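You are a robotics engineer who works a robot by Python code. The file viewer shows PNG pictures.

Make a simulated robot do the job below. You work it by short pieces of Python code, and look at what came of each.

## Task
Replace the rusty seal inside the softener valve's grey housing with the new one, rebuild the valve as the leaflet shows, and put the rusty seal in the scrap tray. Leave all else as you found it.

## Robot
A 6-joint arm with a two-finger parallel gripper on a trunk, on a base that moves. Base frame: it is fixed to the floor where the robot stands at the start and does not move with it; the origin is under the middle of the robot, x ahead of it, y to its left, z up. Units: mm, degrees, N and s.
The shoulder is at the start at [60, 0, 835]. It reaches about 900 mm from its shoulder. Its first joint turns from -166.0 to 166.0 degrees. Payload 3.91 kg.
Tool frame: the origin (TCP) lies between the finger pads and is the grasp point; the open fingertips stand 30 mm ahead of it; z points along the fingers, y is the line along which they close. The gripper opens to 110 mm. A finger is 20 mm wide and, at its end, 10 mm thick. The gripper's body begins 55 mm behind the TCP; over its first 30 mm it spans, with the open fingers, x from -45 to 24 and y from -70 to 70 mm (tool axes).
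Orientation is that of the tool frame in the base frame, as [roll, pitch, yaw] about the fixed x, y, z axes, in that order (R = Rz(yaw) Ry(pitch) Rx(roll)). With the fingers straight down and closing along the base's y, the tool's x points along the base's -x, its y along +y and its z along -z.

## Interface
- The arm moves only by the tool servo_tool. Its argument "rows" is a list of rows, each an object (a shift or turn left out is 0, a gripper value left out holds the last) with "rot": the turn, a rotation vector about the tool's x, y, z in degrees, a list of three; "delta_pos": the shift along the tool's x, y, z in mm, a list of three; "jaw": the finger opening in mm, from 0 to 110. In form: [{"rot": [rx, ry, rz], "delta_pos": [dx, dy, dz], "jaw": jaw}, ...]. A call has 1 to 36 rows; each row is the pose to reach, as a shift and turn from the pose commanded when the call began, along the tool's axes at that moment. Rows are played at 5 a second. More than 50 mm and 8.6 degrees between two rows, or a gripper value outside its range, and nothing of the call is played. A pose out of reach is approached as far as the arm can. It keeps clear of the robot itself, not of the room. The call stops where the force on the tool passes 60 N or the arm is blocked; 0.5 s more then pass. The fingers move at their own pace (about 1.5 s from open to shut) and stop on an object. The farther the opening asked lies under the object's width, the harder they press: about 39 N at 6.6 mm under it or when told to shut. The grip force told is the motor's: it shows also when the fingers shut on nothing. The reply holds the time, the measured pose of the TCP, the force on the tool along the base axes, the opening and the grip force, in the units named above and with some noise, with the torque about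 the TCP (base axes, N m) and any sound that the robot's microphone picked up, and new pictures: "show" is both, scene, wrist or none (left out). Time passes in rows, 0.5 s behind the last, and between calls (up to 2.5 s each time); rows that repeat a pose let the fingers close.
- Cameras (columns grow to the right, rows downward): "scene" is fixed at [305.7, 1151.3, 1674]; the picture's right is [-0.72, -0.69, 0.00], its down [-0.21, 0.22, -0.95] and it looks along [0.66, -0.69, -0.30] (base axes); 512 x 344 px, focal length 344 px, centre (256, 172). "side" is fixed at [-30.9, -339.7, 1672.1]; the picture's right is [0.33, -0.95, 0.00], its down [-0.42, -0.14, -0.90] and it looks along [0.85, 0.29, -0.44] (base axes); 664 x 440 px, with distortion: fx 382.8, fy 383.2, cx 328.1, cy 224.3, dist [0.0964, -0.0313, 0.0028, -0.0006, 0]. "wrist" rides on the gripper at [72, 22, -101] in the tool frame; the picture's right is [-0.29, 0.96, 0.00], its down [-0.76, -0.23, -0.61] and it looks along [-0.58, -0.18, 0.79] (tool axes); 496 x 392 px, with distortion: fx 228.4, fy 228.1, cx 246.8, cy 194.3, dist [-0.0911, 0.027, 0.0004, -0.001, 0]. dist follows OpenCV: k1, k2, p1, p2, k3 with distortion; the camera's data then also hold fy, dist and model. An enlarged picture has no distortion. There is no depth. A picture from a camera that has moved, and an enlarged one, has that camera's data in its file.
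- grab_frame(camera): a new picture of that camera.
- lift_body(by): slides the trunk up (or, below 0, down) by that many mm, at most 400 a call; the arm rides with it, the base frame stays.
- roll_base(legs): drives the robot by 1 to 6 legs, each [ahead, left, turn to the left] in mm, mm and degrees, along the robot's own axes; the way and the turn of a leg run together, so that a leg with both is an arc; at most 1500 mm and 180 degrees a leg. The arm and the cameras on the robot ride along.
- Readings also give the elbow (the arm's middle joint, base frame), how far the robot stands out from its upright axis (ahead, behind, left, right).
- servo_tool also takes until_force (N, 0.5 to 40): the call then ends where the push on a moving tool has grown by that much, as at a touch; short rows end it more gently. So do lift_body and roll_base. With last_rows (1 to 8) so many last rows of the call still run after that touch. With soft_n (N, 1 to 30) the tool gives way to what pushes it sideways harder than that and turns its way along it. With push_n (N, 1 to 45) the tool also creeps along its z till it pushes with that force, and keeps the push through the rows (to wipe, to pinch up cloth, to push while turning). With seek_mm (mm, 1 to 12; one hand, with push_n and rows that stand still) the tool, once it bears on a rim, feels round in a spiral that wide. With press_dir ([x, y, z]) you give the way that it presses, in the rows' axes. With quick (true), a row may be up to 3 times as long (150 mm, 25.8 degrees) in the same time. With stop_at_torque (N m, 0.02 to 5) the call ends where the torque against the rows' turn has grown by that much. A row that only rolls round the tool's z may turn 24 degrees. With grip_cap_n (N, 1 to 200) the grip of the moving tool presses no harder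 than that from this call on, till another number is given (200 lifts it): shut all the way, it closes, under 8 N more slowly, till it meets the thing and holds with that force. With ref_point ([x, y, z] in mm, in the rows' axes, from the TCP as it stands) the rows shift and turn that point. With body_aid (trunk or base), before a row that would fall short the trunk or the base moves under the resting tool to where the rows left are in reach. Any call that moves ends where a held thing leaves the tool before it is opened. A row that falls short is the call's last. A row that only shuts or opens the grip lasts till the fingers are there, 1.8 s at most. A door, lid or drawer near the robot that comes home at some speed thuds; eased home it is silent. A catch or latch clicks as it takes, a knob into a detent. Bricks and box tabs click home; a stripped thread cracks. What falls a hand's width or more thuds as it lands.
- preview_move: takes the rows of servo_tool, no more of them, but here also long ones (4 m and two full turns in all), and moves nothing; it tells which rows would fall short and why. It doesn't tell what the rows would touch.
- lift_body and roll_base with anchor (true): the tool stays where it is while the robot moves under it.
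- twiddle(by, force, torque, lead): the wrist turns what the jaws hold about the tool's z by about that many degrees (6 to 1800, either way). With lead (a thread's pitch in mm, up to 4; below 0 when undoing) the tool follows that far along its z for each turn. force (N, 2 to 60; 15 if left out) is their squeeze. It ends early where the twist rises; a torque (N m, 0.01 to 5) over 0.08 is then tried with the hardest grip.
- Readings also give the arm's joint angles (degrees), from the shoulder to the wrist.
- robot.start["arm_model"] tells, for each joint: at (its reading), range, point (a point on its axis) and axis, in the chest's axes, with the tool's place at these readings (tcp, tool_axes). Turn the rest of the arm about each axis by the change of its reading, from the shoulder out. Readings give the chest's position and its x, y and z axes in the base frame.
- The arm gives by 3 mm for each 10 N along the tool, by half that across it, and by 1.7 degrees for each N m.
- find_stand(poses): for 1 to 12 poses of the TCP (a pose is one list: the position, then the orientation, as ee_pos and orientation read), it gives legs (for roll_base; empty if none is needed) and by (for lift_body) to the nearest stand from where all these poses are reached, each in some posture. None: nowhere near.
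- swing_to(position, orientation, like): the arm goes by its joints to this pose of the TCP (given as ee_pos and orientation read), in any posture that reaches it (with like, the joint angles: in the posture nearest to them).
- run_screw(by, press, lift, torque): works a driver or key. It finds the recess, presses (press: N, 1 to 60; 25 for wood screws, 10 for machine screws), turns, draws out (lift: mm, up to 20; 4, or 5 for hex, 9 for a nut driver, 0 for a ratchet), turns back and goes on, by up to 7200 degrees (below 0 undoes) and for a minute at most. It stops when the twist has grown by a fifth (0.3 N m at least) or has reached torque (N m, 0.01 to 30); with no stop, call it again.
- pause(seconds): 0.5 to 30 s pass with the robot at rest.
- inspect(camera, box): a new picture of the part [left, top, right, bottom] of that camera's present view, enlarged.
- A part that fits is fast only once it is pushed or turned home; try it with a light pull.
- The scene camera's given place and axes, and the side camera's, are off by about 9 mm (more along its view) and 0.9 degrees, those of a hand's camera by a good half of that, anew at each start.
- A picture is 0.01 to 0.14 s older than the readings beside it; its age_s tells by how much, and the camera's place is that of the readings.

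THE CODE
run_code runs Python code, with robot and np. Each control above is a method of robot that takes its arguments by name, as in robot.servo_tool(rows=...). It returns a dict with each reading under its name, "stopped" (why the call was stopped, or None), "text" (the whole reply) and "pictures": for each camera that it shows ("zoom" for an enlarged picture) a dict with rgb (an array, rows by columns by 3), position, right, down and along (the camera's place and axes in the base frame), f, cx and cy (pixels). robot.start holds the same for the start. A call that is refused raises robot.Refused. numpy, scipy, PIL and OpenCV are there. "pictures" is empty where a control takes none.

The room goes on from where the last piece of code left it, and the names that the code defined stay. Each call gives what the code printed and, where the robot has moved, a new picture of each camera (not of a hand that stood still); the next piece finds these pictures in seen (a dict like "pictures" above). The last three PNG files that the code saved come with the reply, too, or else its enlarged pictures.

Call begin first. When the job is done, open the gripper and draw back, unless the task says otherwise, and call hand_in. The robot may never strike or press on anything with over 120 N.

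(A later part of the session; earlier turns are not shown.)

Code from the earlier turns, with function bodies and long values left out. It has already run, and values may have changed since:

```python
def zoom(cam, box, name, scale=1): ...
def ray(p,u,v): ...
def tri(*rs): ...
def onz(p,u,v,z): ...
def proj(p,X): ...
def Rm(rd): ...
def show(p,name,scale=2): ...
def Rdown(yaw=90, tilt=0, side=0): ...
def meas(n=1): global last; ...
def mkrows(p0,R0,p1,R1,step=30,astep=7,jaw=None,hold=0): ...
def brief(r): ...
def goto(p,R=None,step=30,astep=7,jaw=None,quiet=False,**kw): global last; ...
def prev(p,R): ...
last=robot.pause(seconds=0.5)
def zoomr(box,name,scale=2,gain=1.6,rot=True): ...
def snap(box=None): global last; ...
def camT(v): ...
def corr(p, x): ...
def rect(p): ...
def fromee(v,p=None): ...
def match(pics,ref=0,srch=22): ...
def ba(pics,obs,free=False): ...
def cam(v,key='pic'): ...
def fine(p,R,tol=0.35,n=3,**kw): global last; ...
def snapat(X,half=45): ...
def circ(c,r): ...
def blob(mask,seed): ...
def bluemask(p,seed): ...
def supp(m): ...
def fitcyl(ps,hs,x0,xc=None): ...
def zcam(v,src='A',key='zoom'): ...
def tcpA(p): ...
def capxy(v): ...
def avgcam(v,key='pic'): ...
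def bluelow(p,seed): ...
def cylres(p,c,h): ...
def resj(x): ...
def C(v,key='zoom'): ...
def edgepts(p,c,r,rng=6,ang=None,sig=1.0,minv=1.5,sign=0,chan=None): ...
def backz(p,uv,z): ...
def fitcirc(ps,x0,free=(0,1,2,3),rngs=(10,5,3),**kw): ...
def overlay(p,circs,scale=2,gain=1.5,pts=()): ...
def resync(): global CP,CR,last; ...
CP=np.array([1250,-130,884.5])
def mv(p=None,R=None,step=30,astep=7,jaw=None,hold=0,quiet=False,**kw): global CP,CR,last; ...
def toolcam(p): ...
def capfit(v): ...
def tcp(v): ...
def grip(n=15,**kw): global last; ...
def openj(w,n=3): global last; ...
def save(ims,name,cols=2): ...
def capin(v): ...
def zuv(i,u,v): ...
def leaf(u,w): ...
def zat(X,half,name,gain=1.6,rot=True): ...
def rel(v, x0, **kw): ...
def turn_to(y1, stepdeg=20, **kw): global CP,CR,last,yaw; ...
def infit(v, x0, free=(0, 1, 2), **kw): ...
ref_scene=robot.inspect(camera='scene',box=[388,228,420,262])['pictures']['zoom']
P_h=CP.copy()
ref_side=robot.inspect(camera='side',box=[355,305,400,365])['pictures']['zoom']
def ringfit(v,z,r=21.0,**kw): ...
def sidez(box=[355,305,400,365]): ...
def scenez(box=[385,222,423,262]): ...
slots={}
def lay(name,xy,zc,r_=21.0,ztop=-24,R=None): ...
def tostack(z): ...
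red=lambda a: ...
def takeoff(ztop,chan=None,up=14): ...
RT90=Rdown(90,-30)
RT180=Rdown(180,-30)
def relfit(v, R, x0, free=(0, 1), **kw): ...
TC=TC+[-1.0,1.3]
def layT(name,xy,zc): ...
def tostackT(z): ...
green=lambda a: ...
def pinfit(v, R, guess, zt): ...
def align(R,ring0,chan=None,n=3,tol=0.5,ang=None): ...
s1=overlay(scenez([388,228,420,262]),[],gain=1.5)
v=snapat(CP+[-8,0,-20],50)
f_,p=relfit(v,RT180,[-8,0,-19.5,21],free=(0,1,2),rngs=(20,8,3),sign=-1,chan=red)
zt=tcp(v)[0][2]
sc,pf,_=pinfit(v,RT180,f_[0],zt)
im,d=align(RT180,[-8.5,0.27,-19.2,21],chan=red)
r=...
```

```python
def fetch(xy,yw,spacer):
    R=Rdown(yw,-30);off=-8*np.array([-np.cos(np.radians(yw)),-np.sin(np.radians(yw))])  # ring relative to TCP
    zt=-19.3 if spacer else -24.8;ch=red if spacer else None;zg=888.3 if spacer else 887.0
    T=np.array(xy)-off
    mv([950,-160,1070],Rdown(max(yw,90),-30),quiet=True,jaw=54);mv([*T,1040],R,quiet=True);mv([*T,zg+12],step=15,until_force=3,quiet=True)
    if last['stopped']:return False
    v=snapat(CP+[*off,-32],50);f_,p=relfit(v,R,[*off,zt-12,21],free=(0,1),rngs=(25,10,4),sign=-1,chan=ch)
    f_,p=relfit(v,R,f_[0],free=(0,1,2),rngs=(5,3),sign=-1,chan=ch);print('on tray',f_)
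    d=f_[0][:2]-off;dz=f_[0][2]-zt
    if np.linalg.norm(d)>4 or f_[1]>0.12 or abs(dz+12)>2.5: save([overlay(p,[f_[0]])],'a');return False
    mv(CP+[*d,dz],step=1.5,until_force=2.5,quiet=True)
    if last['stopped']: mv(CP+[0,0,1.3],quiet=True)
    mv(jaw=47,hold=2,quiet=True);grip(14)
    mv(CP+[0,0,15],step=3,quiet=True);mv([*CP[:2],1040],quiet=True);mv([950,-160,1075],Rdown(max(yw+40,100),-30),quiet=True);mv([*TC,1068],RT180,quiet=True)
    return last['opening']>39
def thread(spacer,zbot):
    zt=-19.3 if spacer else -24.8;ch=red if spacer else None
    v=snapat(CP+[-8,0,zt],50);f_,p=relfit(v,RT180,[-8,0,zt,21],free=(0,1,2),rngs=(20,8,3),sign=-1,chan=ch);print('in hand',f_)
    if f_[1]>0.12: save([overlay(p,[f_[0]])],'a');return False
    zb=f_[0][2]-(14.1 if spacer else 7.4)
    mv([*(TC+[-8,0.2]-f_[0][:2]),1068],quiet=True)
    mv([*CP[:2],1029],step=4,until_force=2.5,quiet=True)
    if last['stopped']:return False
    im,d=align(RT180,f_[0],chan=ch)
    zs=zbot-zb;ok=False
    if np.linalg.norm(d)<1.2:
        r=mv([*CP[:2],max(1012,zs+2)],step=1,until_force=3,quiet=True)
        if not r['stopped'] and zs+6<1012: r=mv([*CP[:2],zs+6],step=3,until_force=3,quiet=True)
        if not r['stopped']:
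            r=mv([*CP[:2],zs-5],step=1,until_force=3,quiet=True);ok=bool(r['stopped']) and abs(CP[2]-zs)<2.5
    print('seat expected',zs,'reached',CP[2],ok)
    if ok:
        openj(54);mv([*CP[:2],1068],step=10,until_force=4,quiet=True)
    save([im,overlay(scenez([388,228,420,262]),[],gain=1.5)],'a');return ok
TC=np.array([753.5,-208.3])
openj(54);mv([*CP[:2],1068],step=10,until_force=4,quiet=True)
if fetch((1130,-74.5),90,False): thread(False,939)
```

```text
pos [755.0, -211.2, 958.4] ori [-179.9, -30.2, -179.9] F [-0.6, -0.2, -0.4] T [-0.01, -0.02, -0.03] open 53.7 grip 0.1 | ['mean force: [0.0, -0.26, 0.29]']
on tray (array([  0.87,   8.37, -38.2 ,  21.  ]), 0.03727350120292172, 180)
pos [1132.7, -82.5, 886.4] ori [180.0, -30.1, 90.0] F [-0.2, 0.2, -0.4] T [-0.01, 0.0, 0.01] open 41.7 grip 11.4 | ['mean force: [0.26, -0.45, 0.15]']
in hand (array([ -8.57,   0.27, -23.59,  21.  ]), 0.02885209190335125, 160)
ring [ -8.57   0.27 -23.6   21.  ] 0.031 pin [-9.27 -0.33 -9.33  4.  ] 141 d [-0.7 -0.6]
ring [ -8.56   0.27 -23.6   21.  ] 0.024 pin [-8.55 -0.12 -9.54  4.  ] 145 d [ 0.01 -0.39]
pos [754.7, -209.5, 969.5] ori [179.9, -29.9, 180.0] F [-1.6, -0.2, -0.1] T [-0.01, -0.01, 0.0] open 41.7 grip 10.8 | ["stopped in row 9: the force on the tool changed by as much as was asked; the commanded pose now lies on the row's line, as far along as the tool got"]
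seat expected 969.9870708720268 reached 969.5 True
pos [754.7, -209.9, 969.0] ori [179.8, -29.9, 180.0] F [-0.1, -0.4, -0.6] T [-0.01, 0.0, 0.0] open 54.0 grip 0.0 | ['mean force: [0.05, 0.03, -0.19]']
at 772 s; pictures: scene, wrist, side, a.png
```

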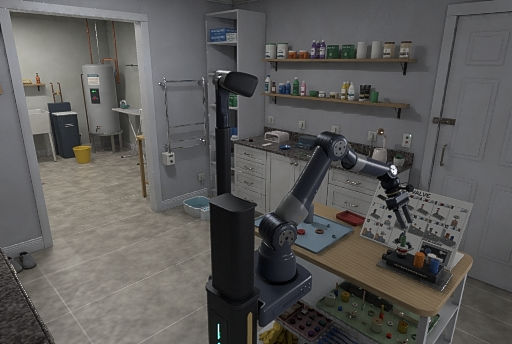

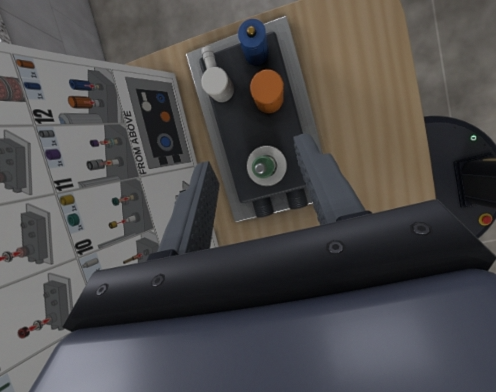

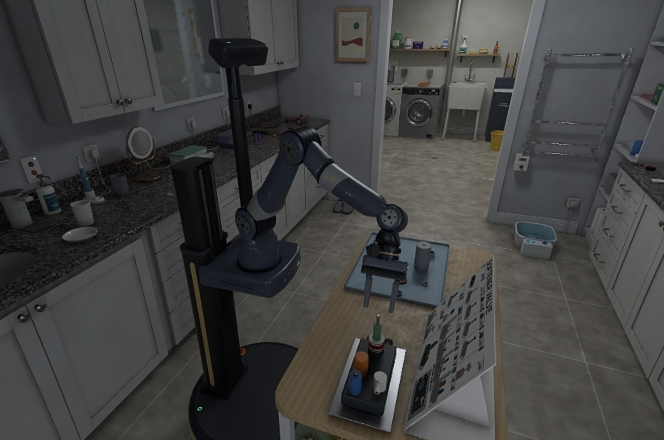

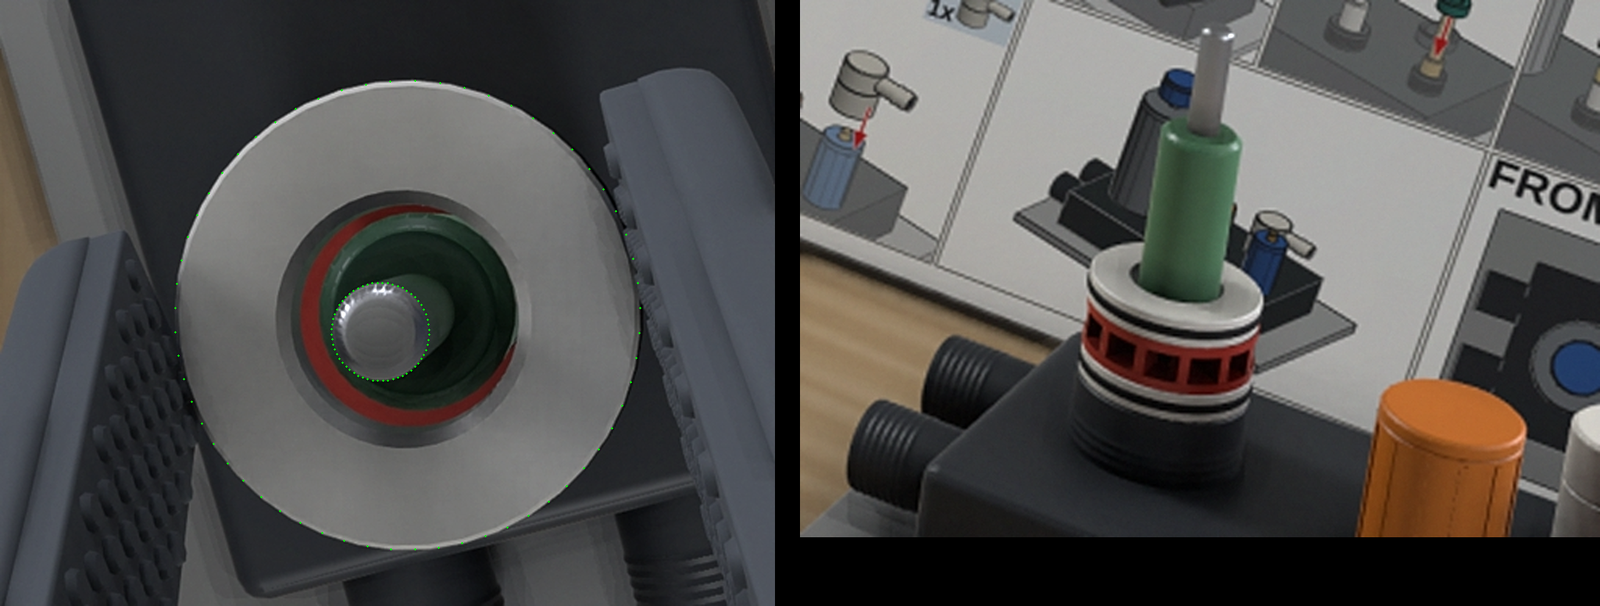

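```python
ok=fetch((1221.5,-140),0,True) and thread(True,946.7)
if ok:
    import shutil;shutil.copy('a.png','b.png')
    ok=fetch((1220,-75),90,False) and thread(False,960.8)
print(ok)
```

```text
on tray (array([  7.01,  -0.36, -30.22,  21.  ]), 0.04042008245031248, 180)
pos [1213.8, -141.1, 890.7] ori [-179.9, -29.9, -0.1] F [-0.4, 0.1, -0.2] T [0.01, -0.03, 0.02] open 41.9 grip 12.0 | ['mean force: [-0.01, -0.21, 0.04]']
in hand (array([ -6.93,   0.25, -21.38,  21.  ]), 0.03887499063087141, 180)
ring [ -6.9    0.25 -21.31  21.  ] 0.033 pin [-6.96 -0.78 -9.03  4.  ] 142 d [-0.06 -1.03]
ring [ -6.91   0.25 -21.31  21.  ] 0.033 pin [-6.84  0.7  -8.9   4.  ] 165 d [0.08 0.45]
pos [752.5, -209.2, 982.1] ori [179.9, -30.1, 179.8] F [0.1, 0.1, 0.9] T [0.03, 0.02, 0.01] open 41.9 grip 11.5 | ["stopped in row 9: the force on the tool changed by as much as was asked; the commanded pose now lies on the row's line, as far along as the tool got"]
seat expected 982.1790687800055 reached 982.1 True
pos [752.4, -209.6, 981.6] ori [179.9, -30.1, 179.8] F [0.0, -0.6, -0.1] T [0.01, 0.01, 0.01] open 53.8 grip 0.2 | ['mean force: [0.18, -0.05, 0.03]']
on tray (array([ -0.57,   8.6 , -36.34,  21.  ]), 0.04344248146789731, 180)
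pos [1220.3, -82.1, 886.3] ori [179.9, -30.1, 90.0] F [-0.1, 0.8, 0.2] T [0.03, -0.03, -0.02] open 41.6 grip 11.7 | ['mean force: [-0.34, 0.07, 1.23]']
in hand (array([ -7.51,   0.24, -25.27,  21.  ]), 0.03174742759919624, 166)
ring [ -7.48   0.26 -25.27  21.  ] 0.031 pin [-8.15 -0.21 -8.87  4.  ] 134 d [-0.67 -0.47]
ring [ -7.49   0.27 -25.29  21.  ] 0.029 pin [-7.43 -0.04 -8.67  4.  ] 152 d [ 0.06 -0.31]
pos [752.3, -210.4, 994.0] ori [179.8, -29.9, -180.0] F [0.2, 0.6, 0.5] T [0.01, 0.0, 0.01] open 41.6 grip 11.4 | ["stopped in row 9: the force on the tool changed by as much as was asked; the commanded pose now lies on the row's line, as far along as the tool got"]
seat expected 993.4703410256388 reached 994.0 True
pos [754.3, -210.0, 994.3] ori [179.7, -29.9, -179.9] F [-0.1, -0.4, 0.3] T [-0.04, -0.01, 0.0] open 53.7 grip 0.1 | ['mean force: [-0.13, 0.21, 0.03]']
True
at 859 s; pictures: scene, wrist, side, b.png, a.png
```

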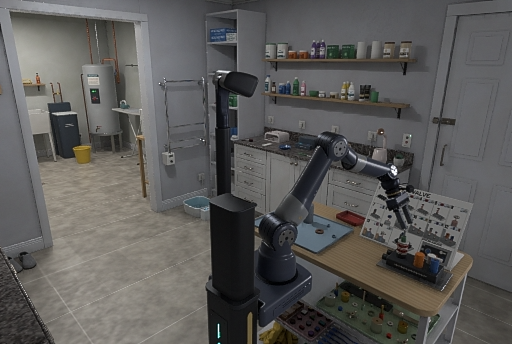

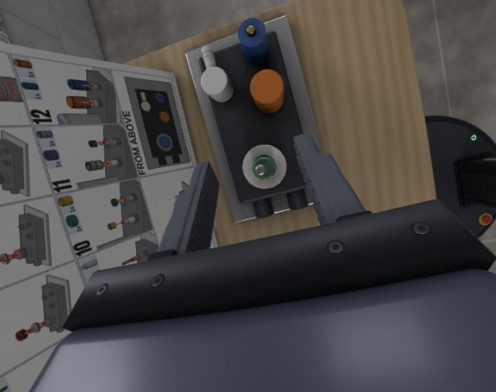

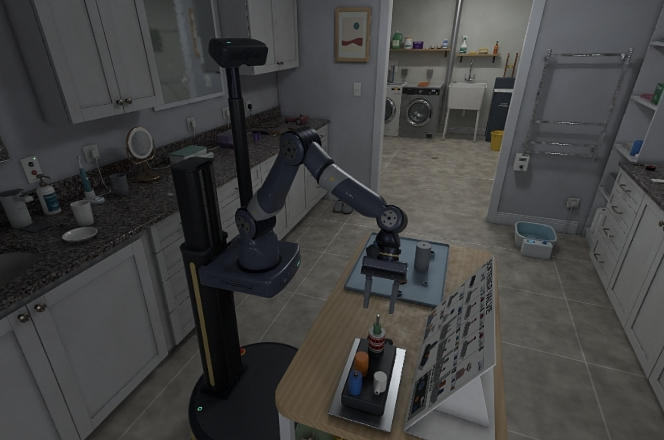

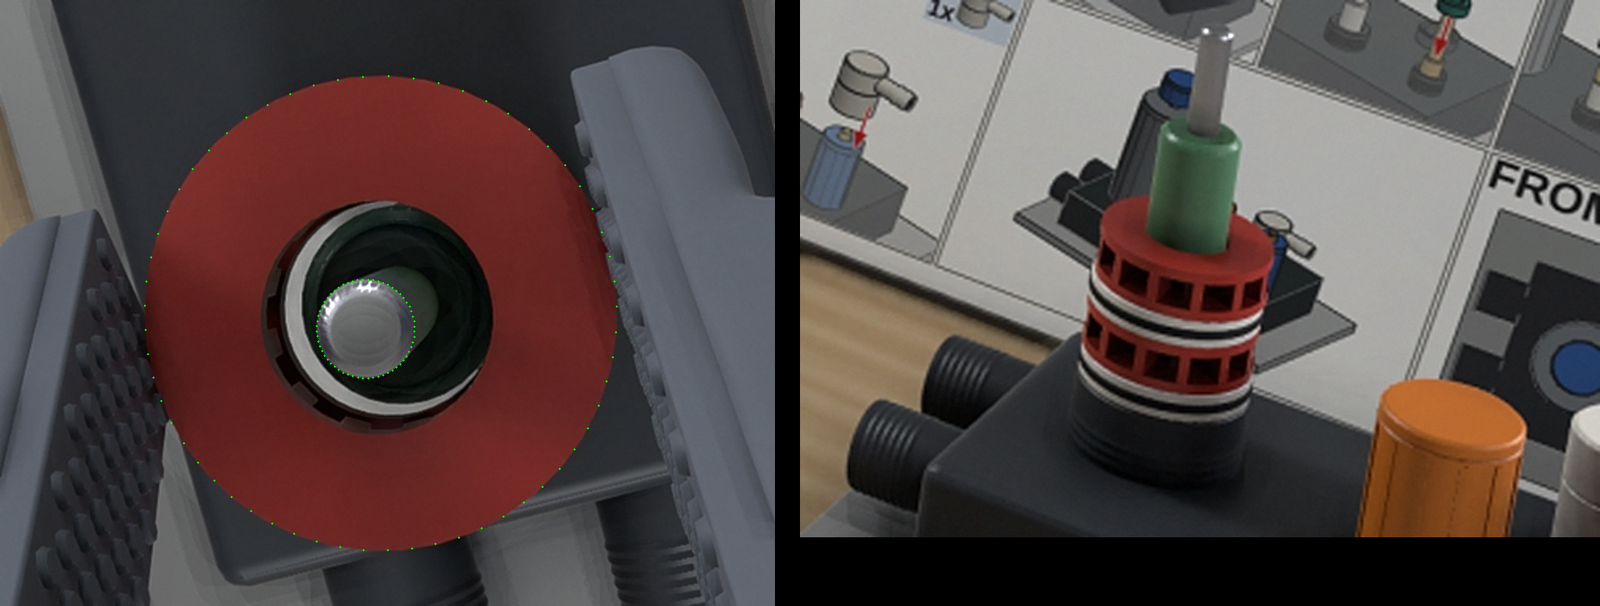

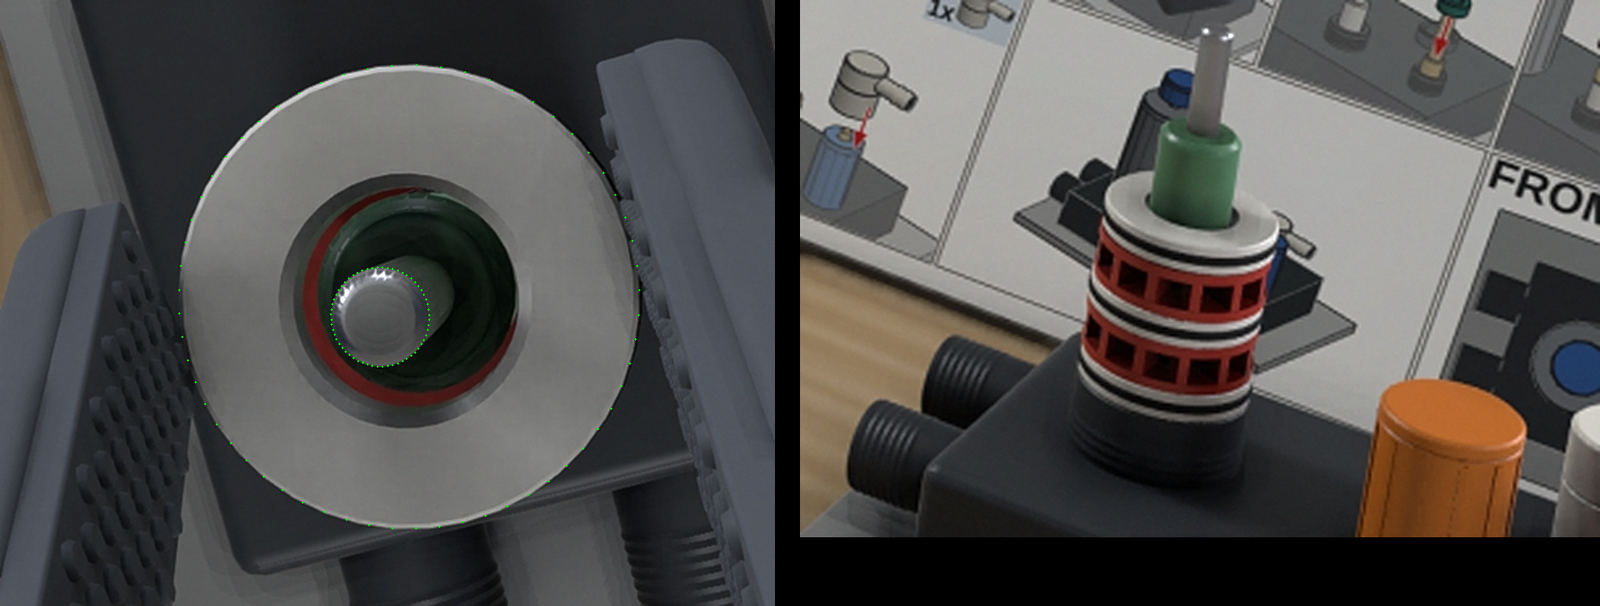

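```python
ok=fetch((1312,-140),0,True) and thread(True,968.6)
if ok:
    shutil.copy('a.png','b.png')
    ok=fetch((1310.3,-75),90,False) and thread(False,982.7)
print(ok)
if ok:
    now=scenez([388,228,420,262]);now2=sidez([355,305,400,365])
    save([overlay(ref_scene,[]),overlay(now,[]),overlay(ref_side,[]),overlay(now2,[])],'c')
```

```text
on tray (array([  7.67,   0.43, -29.93,  21.  ]), 0.0045076626609805714, 180)
pos [1304.7, -140.3, 890.4] ori [179.7, -30.1, 0.2] F [-0.1, 0.6, 2.4] T [-0.06, -0.03, -0.02] open 41.9 grip 11.2 | ['mean force: [-0.16, 0.09, 2.38]']
in hand (array([ -7.21,   0.27, -21.56,  21.  ]), 0.03970801561235682, 180)
ring [ -7.19   0.26 -21.48  21.  ] 0.03 pin [-7.17  0.03 -8.6   4.  ] 149 d [ 0.02 -0.23]
pos [753.3, -209.7, 1004.7] ori [-179.8, -30.0, -179.8] F [0.0, -0.9, 0.2] T [0.0, 0.01, -0.01] open 41.9 grip 11.3 | ["stopped in row 9: the force on the tool changed by as much as was asked; the commanded pose now lies on the row's line, as far along as the tool got"]
seat expected 1004.2602393610289 reached 1004.7 True
pos [753.2, -210.1, 1004.4] ori [-179.9, -30.0, -179.8] F [-0.1, -0.3, 0.6] T [-0.01, 0.02, 0.01] open 53.8 grip 0.1 | ['mean force: [0.05, 0.32, 0.12]']
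on tray (array([ -0.75,   8.13, -36.65,  21.  ]), 0.04341709436657126, 180)
pos [1310.7, -82.8, 887.9] ori [-180.0, -30.1, 90.1] F [0.6, -0.5, 0.2] T [0.01, 0.0, 0.01] open 42.0 grip 11.3 | ['mean force: [-0.04, -0.21, -0.42]']
in hand (array([ -7.15,   0.24, -24.84,  21.  ]), 0.02863852025203606, 162)
ring [ -7.14   0.27 -24.85  21.  ] 0.031 pin [-7.15  0.66 -8.71  4.  ] 151 d [-0.02  0.4 ]
pos [753.5, -208.0, 1015.0] ori [179.9, -29.9, -179.9] F [-0.1, 0.4, 0.4] T [-0.01, -0.01, -0.02] open 42.0 grip 11.8 | ["stopped in row 6: the force on the tool changed by as much as was asked; the commanded pose now lies on the row's line, as far along as the tool got"]
seat expected 1014.9401161445496 reached 1015.0 True
pos [753.5, -208.5, 1014.6] ori [179.9, -29.9, -179.9] F [0.5, 0.7, -0.4] T [0.0, -0.03, 0.04] open 53.9 grip 0.0 | ['mean force: [0.24, 0.24, 0.01]']
True
at 940 s; pictures: scene, wrist, side, b.png, a.png, c.png
```

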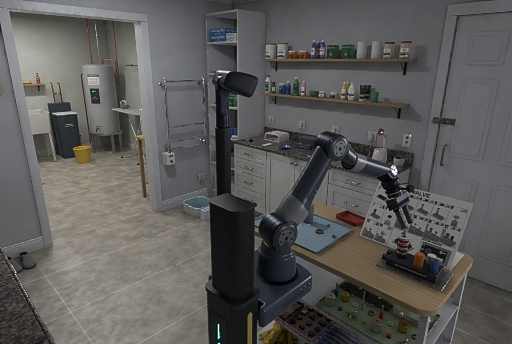

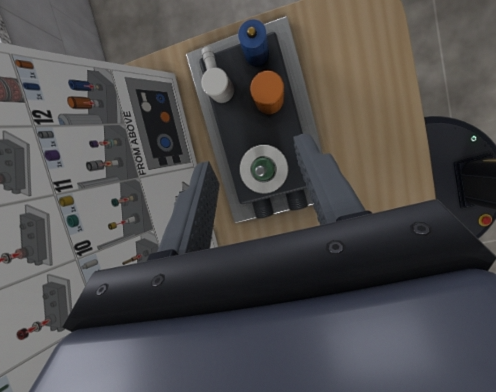

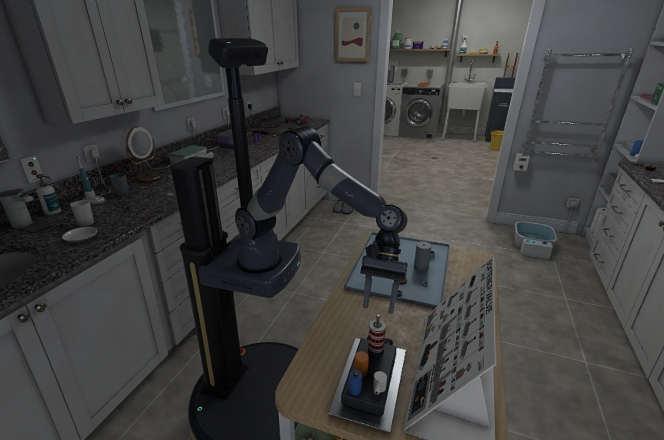

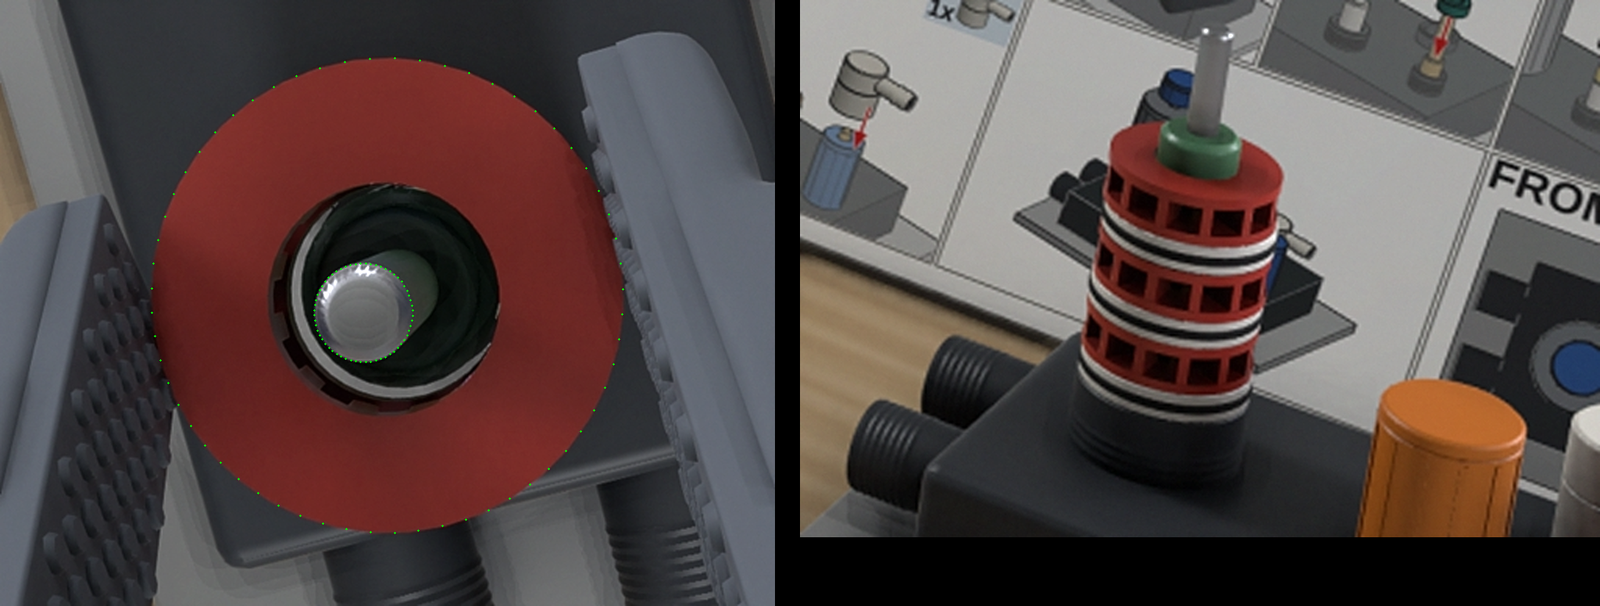

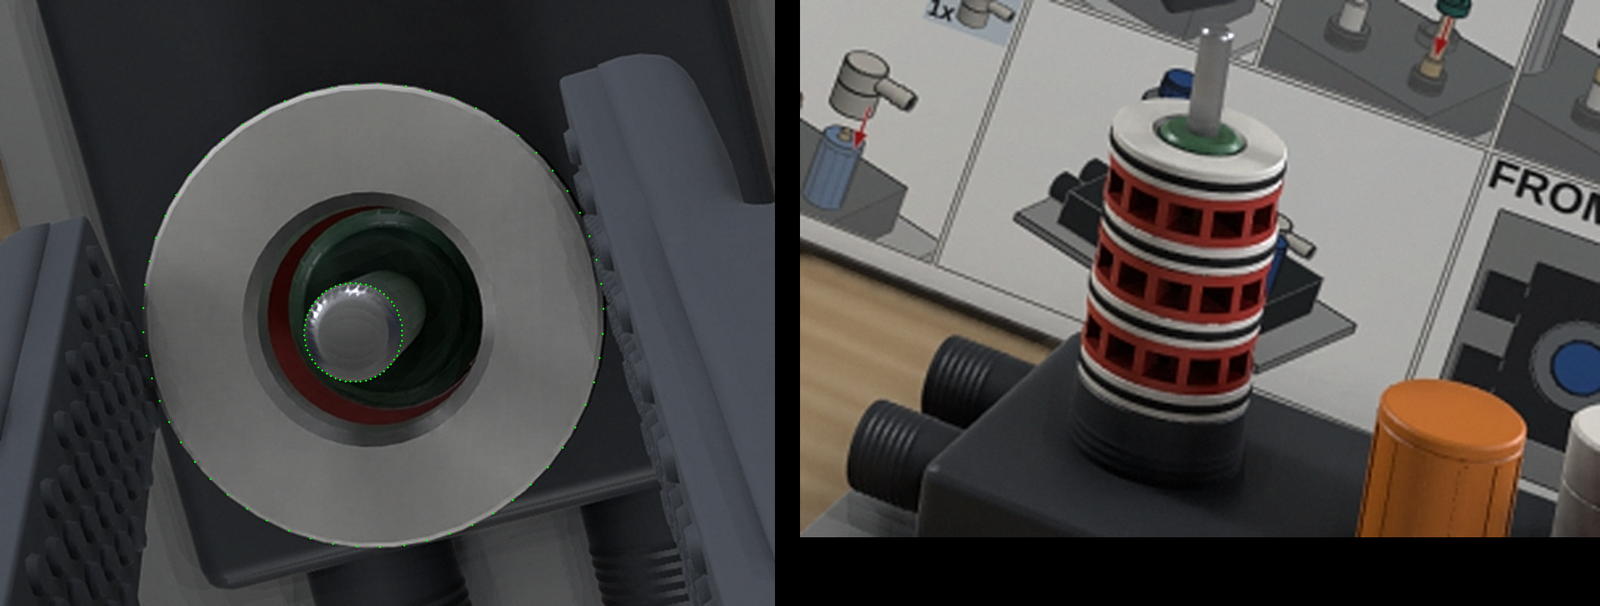

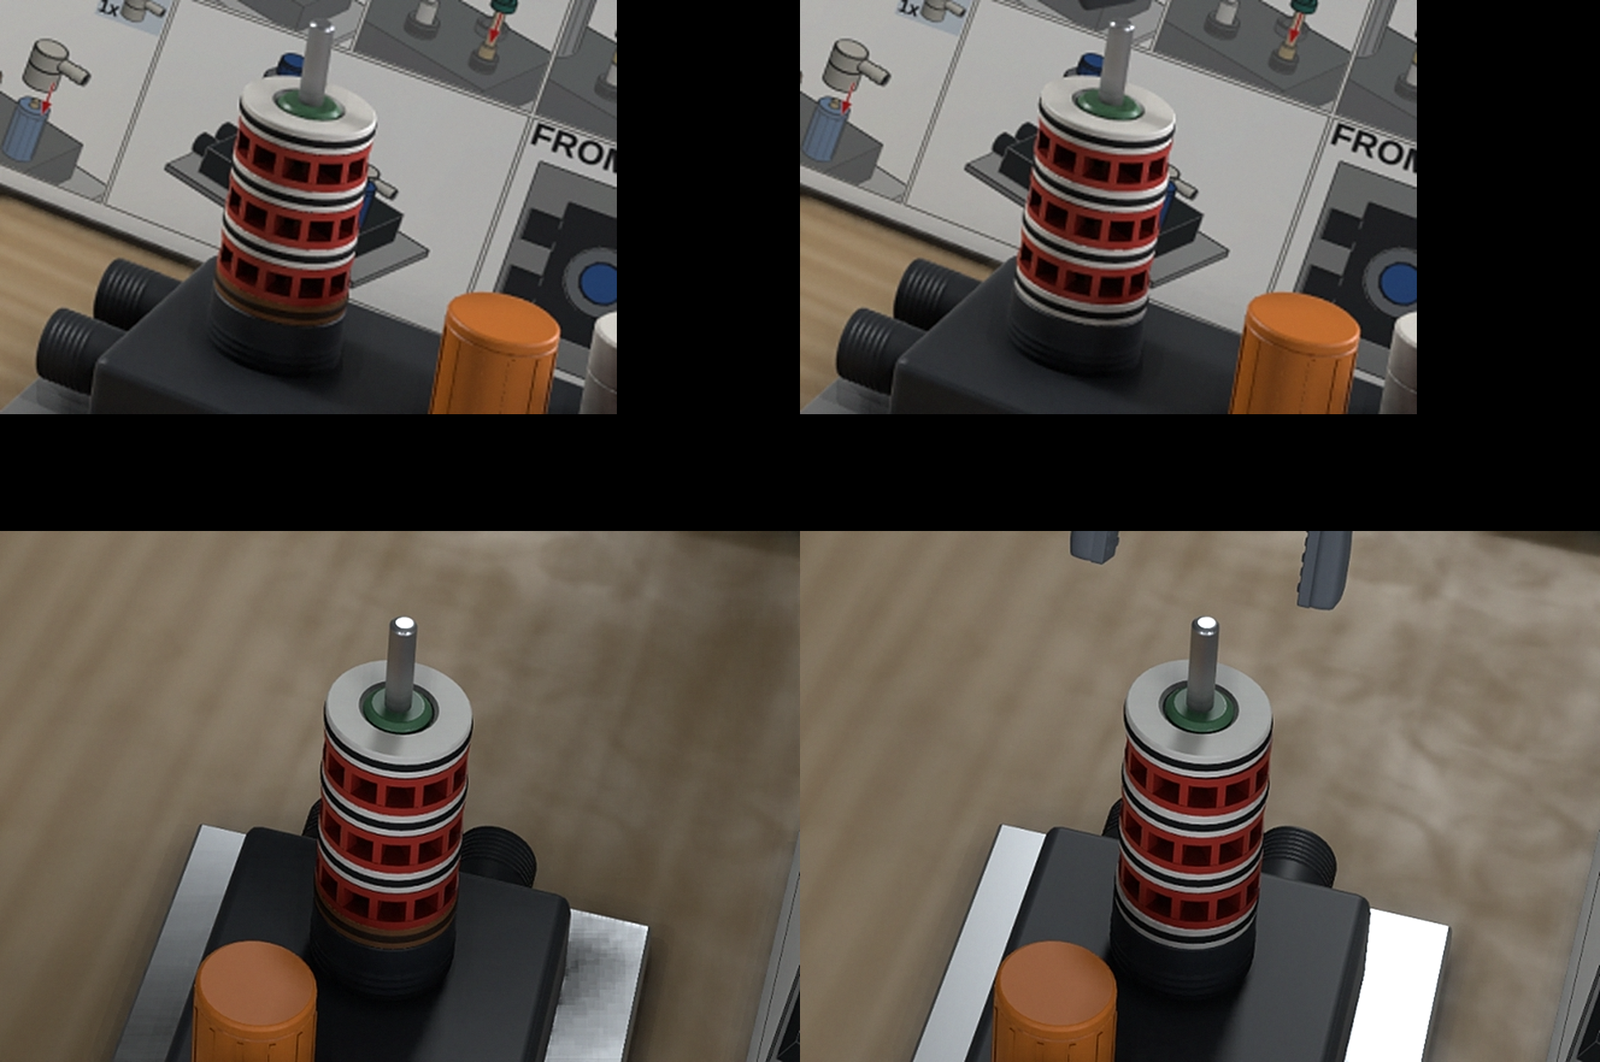

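```python
R90=Rdown(90)
mv([950,-160,1080],R90,quiet=True,jaw=76);mv([*P_h[:2],1060],quiet=True);mv([*P_h[:2],957.3],step=10,until_force=4)
v=snapat(CP,70);f_,p=relfit(v,R90,[0,0,-1,26.94],free=(0,1,2),ang=(0,180),rngs=(20,8,3));print(f_)
d=f_[0][:2]-[0.1,0.3]
mv(CP+[*d,0],jaw=61,hold=3,quiet=True);grip(25)
mv(CP+[0,0,12],step=2,quiet=True);mv([*CP[:2],1080],quiet=True);mv([950,-170,1160],quiet=True);mv([745.5,-208.4,1150],quiet=True)
mv([745.5,-208.4,1106],step=4,until_force=3)
v=snapat(CP,70);f_,p=relfit(v,R90,[0,0,-1,26.94],free=(0,1,2),ang=(0,180),rngs=(20,8,3));print('top in hand',f_,tcp(v)[0]);HIN=f_[0]
v2=snapat([746,-195,985],30);zt=tcp(v2)[0][2]
b_,p2=relfit(v2,R90,[HIN[0],HIN[1],HIN[2]-101.3,27.0],free=(0,1),ang=(0,60),rngs=(20,8,3));print('bottom',b_)
save([overlay(p,[f_[0]]),overlay(p2,[b_[0],[HIN[0],HIN[1],989.5-zt,21]]),overlay(scenez(),[]),overlay(sidez([345,290,410,365]),[])],'a')
```

```text
pos [1275.2, -275.6, 957.7] ori [-179.8, 0.0, 90.0] F [-0.1, -0.6, 0.0] T [0.0, 0.0, -0.01] open 75.9 grip 0.1 | []
(array([ 0.49,  1.2 , -1.02, 26.94]), 0.0512500534208975, 159)
pos [1275.1, -274.0, 959.0] ori [-179.9, 0.1, 90.0] F [-0.4, -0.1, -0.7] T [0.03, 0.02, -0.01] open 54.3 grip 23.1 | ['mean force: [-0.52, 0.09, 0.3]']
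pos [746.9, -208.0, 1104.8] ori [179.9, 0.2, 90.0] F [0.0, -0.2, -0.8] T [-0.02, 0.0, 0.01] open 54.3 grip 23.0 | []
top in hand (array([ 0.33,  1.46, -1.15, 26.94]), 0.06375201375778516, 159) [ 746.77 -208.04 1105.29]
bottom (array([   0.45,    0.87, -102.45,   27.  ]), 0.0982873398346662, 55)
at 967 s; pictures: scene, wrist, side, a.png
```

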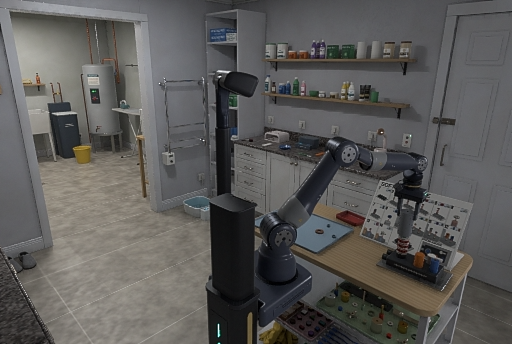

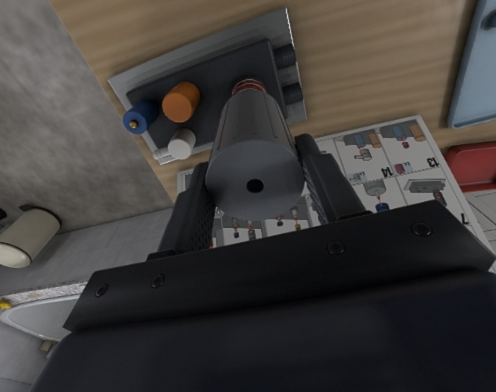

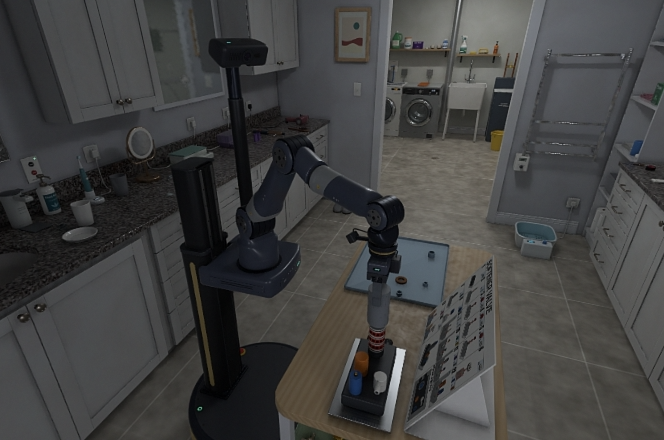

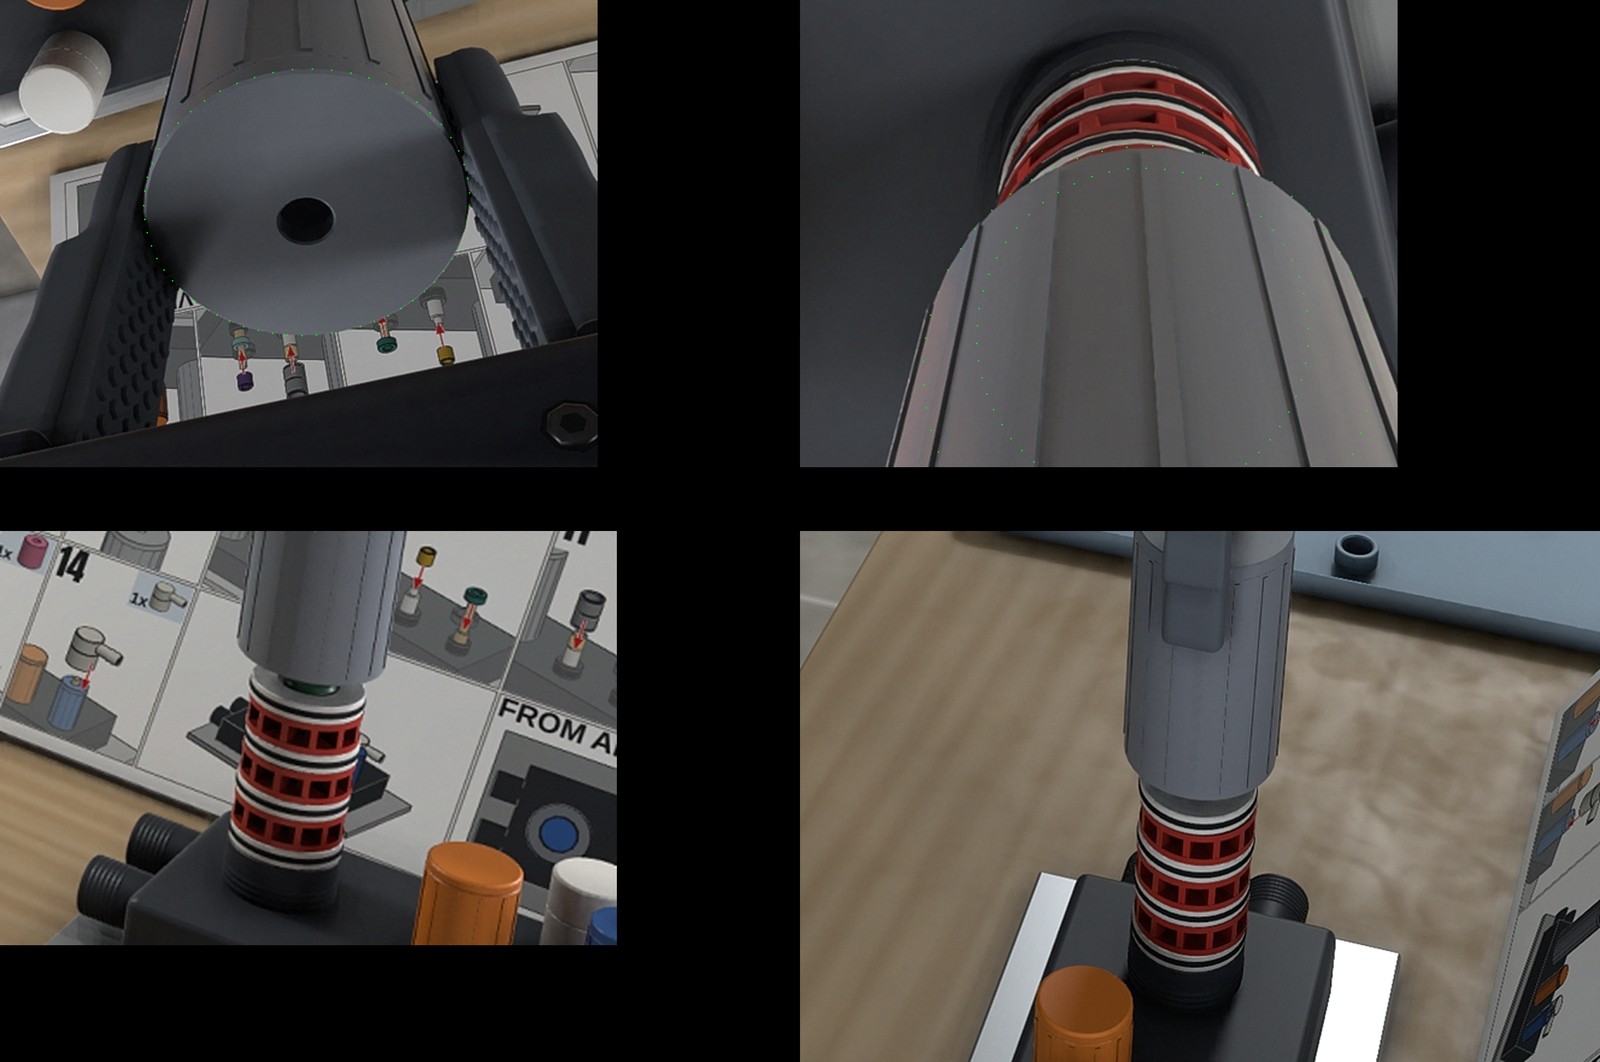

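```python
ps_=sidez([358,305,398,345]);pn_=scenez([392,222,418,248])
def plot_side(p,name):
    return overlay(p,[],gain=1.5)
for z,sg in ((924.8,0),(946.7,0)):
    print(z,relfit(v2,R90,[0,0,z-zt,21],free=(0,1),ang=(0,55),rngs=(6,4,3),sign=-1,chan=red)[0])
save([plot_side(ps_,''),plot_side(pn_,'')],'a',cols=1)
```

```text
924.8 (array([  -0.22,   -0.49, -180.49,   21.  ]), 0.04115767526901948, 55)
946.7 (array([  -0.76,   -0.13, -158.59,   21.  ]), 0.03696652300435588, 55)
at 967 s; pictures: a.png
```

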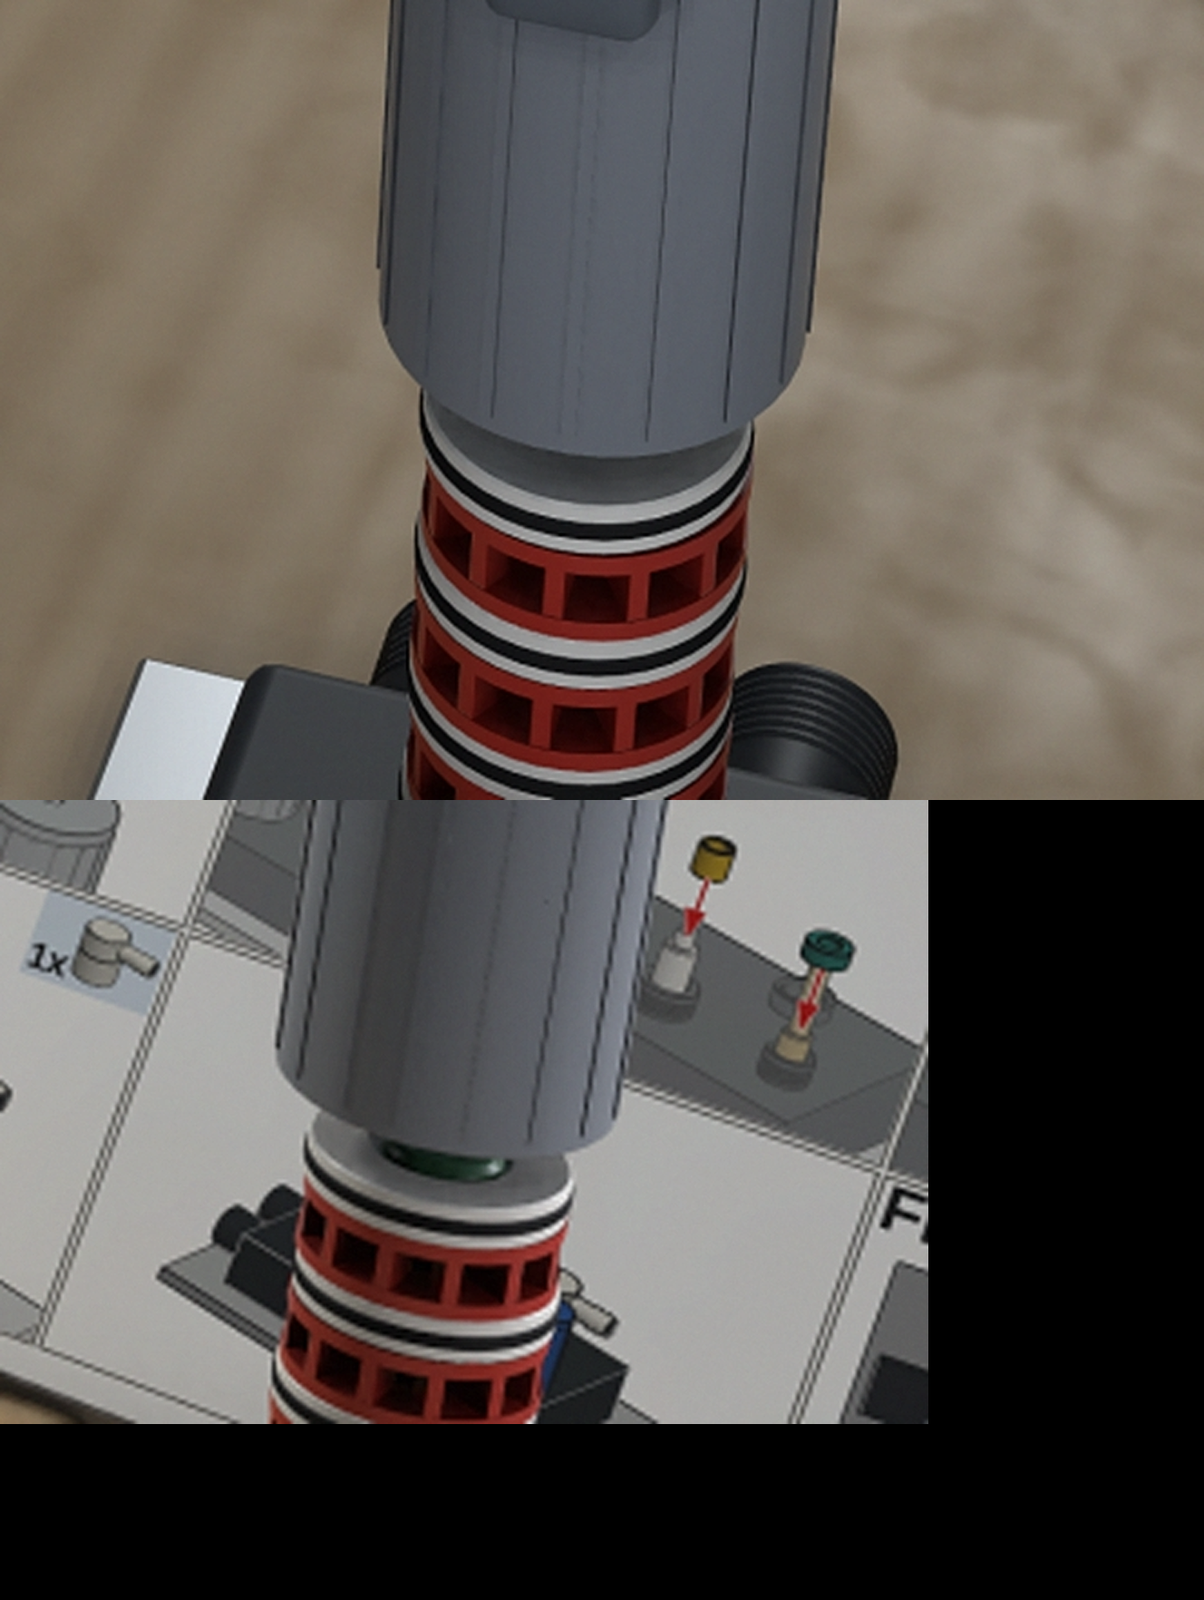

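```python
mv(CP+[-0.6,-0.5,-6],step=2,until_force=3)
for z,st_ in ((1084,1),(1060,2),(1036,2),(1018,1)):
    r=mv([*CP[:2],z],step=st_,until_force=3)
    if r['stopped']:break
print(CP)
v=snapat(CP,70);f_,p=relfit(v,R90,HIN,free=(0,1,2),ang=(0,180),rngs=(20,8,3));print('top in hand',f_,tcp(v)[0])
save([overlay(p,[f_[0]]),overlay(scenez(),[])],'a')
```

```text
pos [746.2, -208.6, 1100.8] ori [179.9, 0.2, 90.0] F [0.7, -0.3, -1.0] T [-0.02, 0.01, -0.01] open 54.3 grip 23.3 | []
pos [747.1, -210.5, 1084.7] ori [179.9, 0.2, 90.0] F [0.2, -0.3, -1.1] T [0.02, 0.01, 0.04] open 54.3 grip 23.2 | []
pos [745.4, -209.8, 1059.6] ori [179.9, 0.2, 90.0] F [-0.5, -0.3, -0.4] T [-0.05, 0.01, -0.03] open 54.3 grip 23.1 | []
pos [746.4, -209.8, 1035.0] ori [179.9, 0.2, 90.0] F [0.0, 0.5, -0.6] T [0.03, 0.0, 0.02] open 54.3 grip 23.3 | []
pos [746.4, -209.0, 1018.1] ori [179.9, 0.2, 90.0] F [0.5, -0.3, -1.0] T [0.02, 0.01, 0.02] open 54.3 grip 22.9 | []
[ 744.9 -208.9 1018. ]
top in hand (array([ 0.3 ,  1.47, -1.19, 26.94]), 0.060166383628493136, 164) [ 745.84 -209.35 1018.82]
at 981 s; pictures: scene, wrist, side, a.png
```

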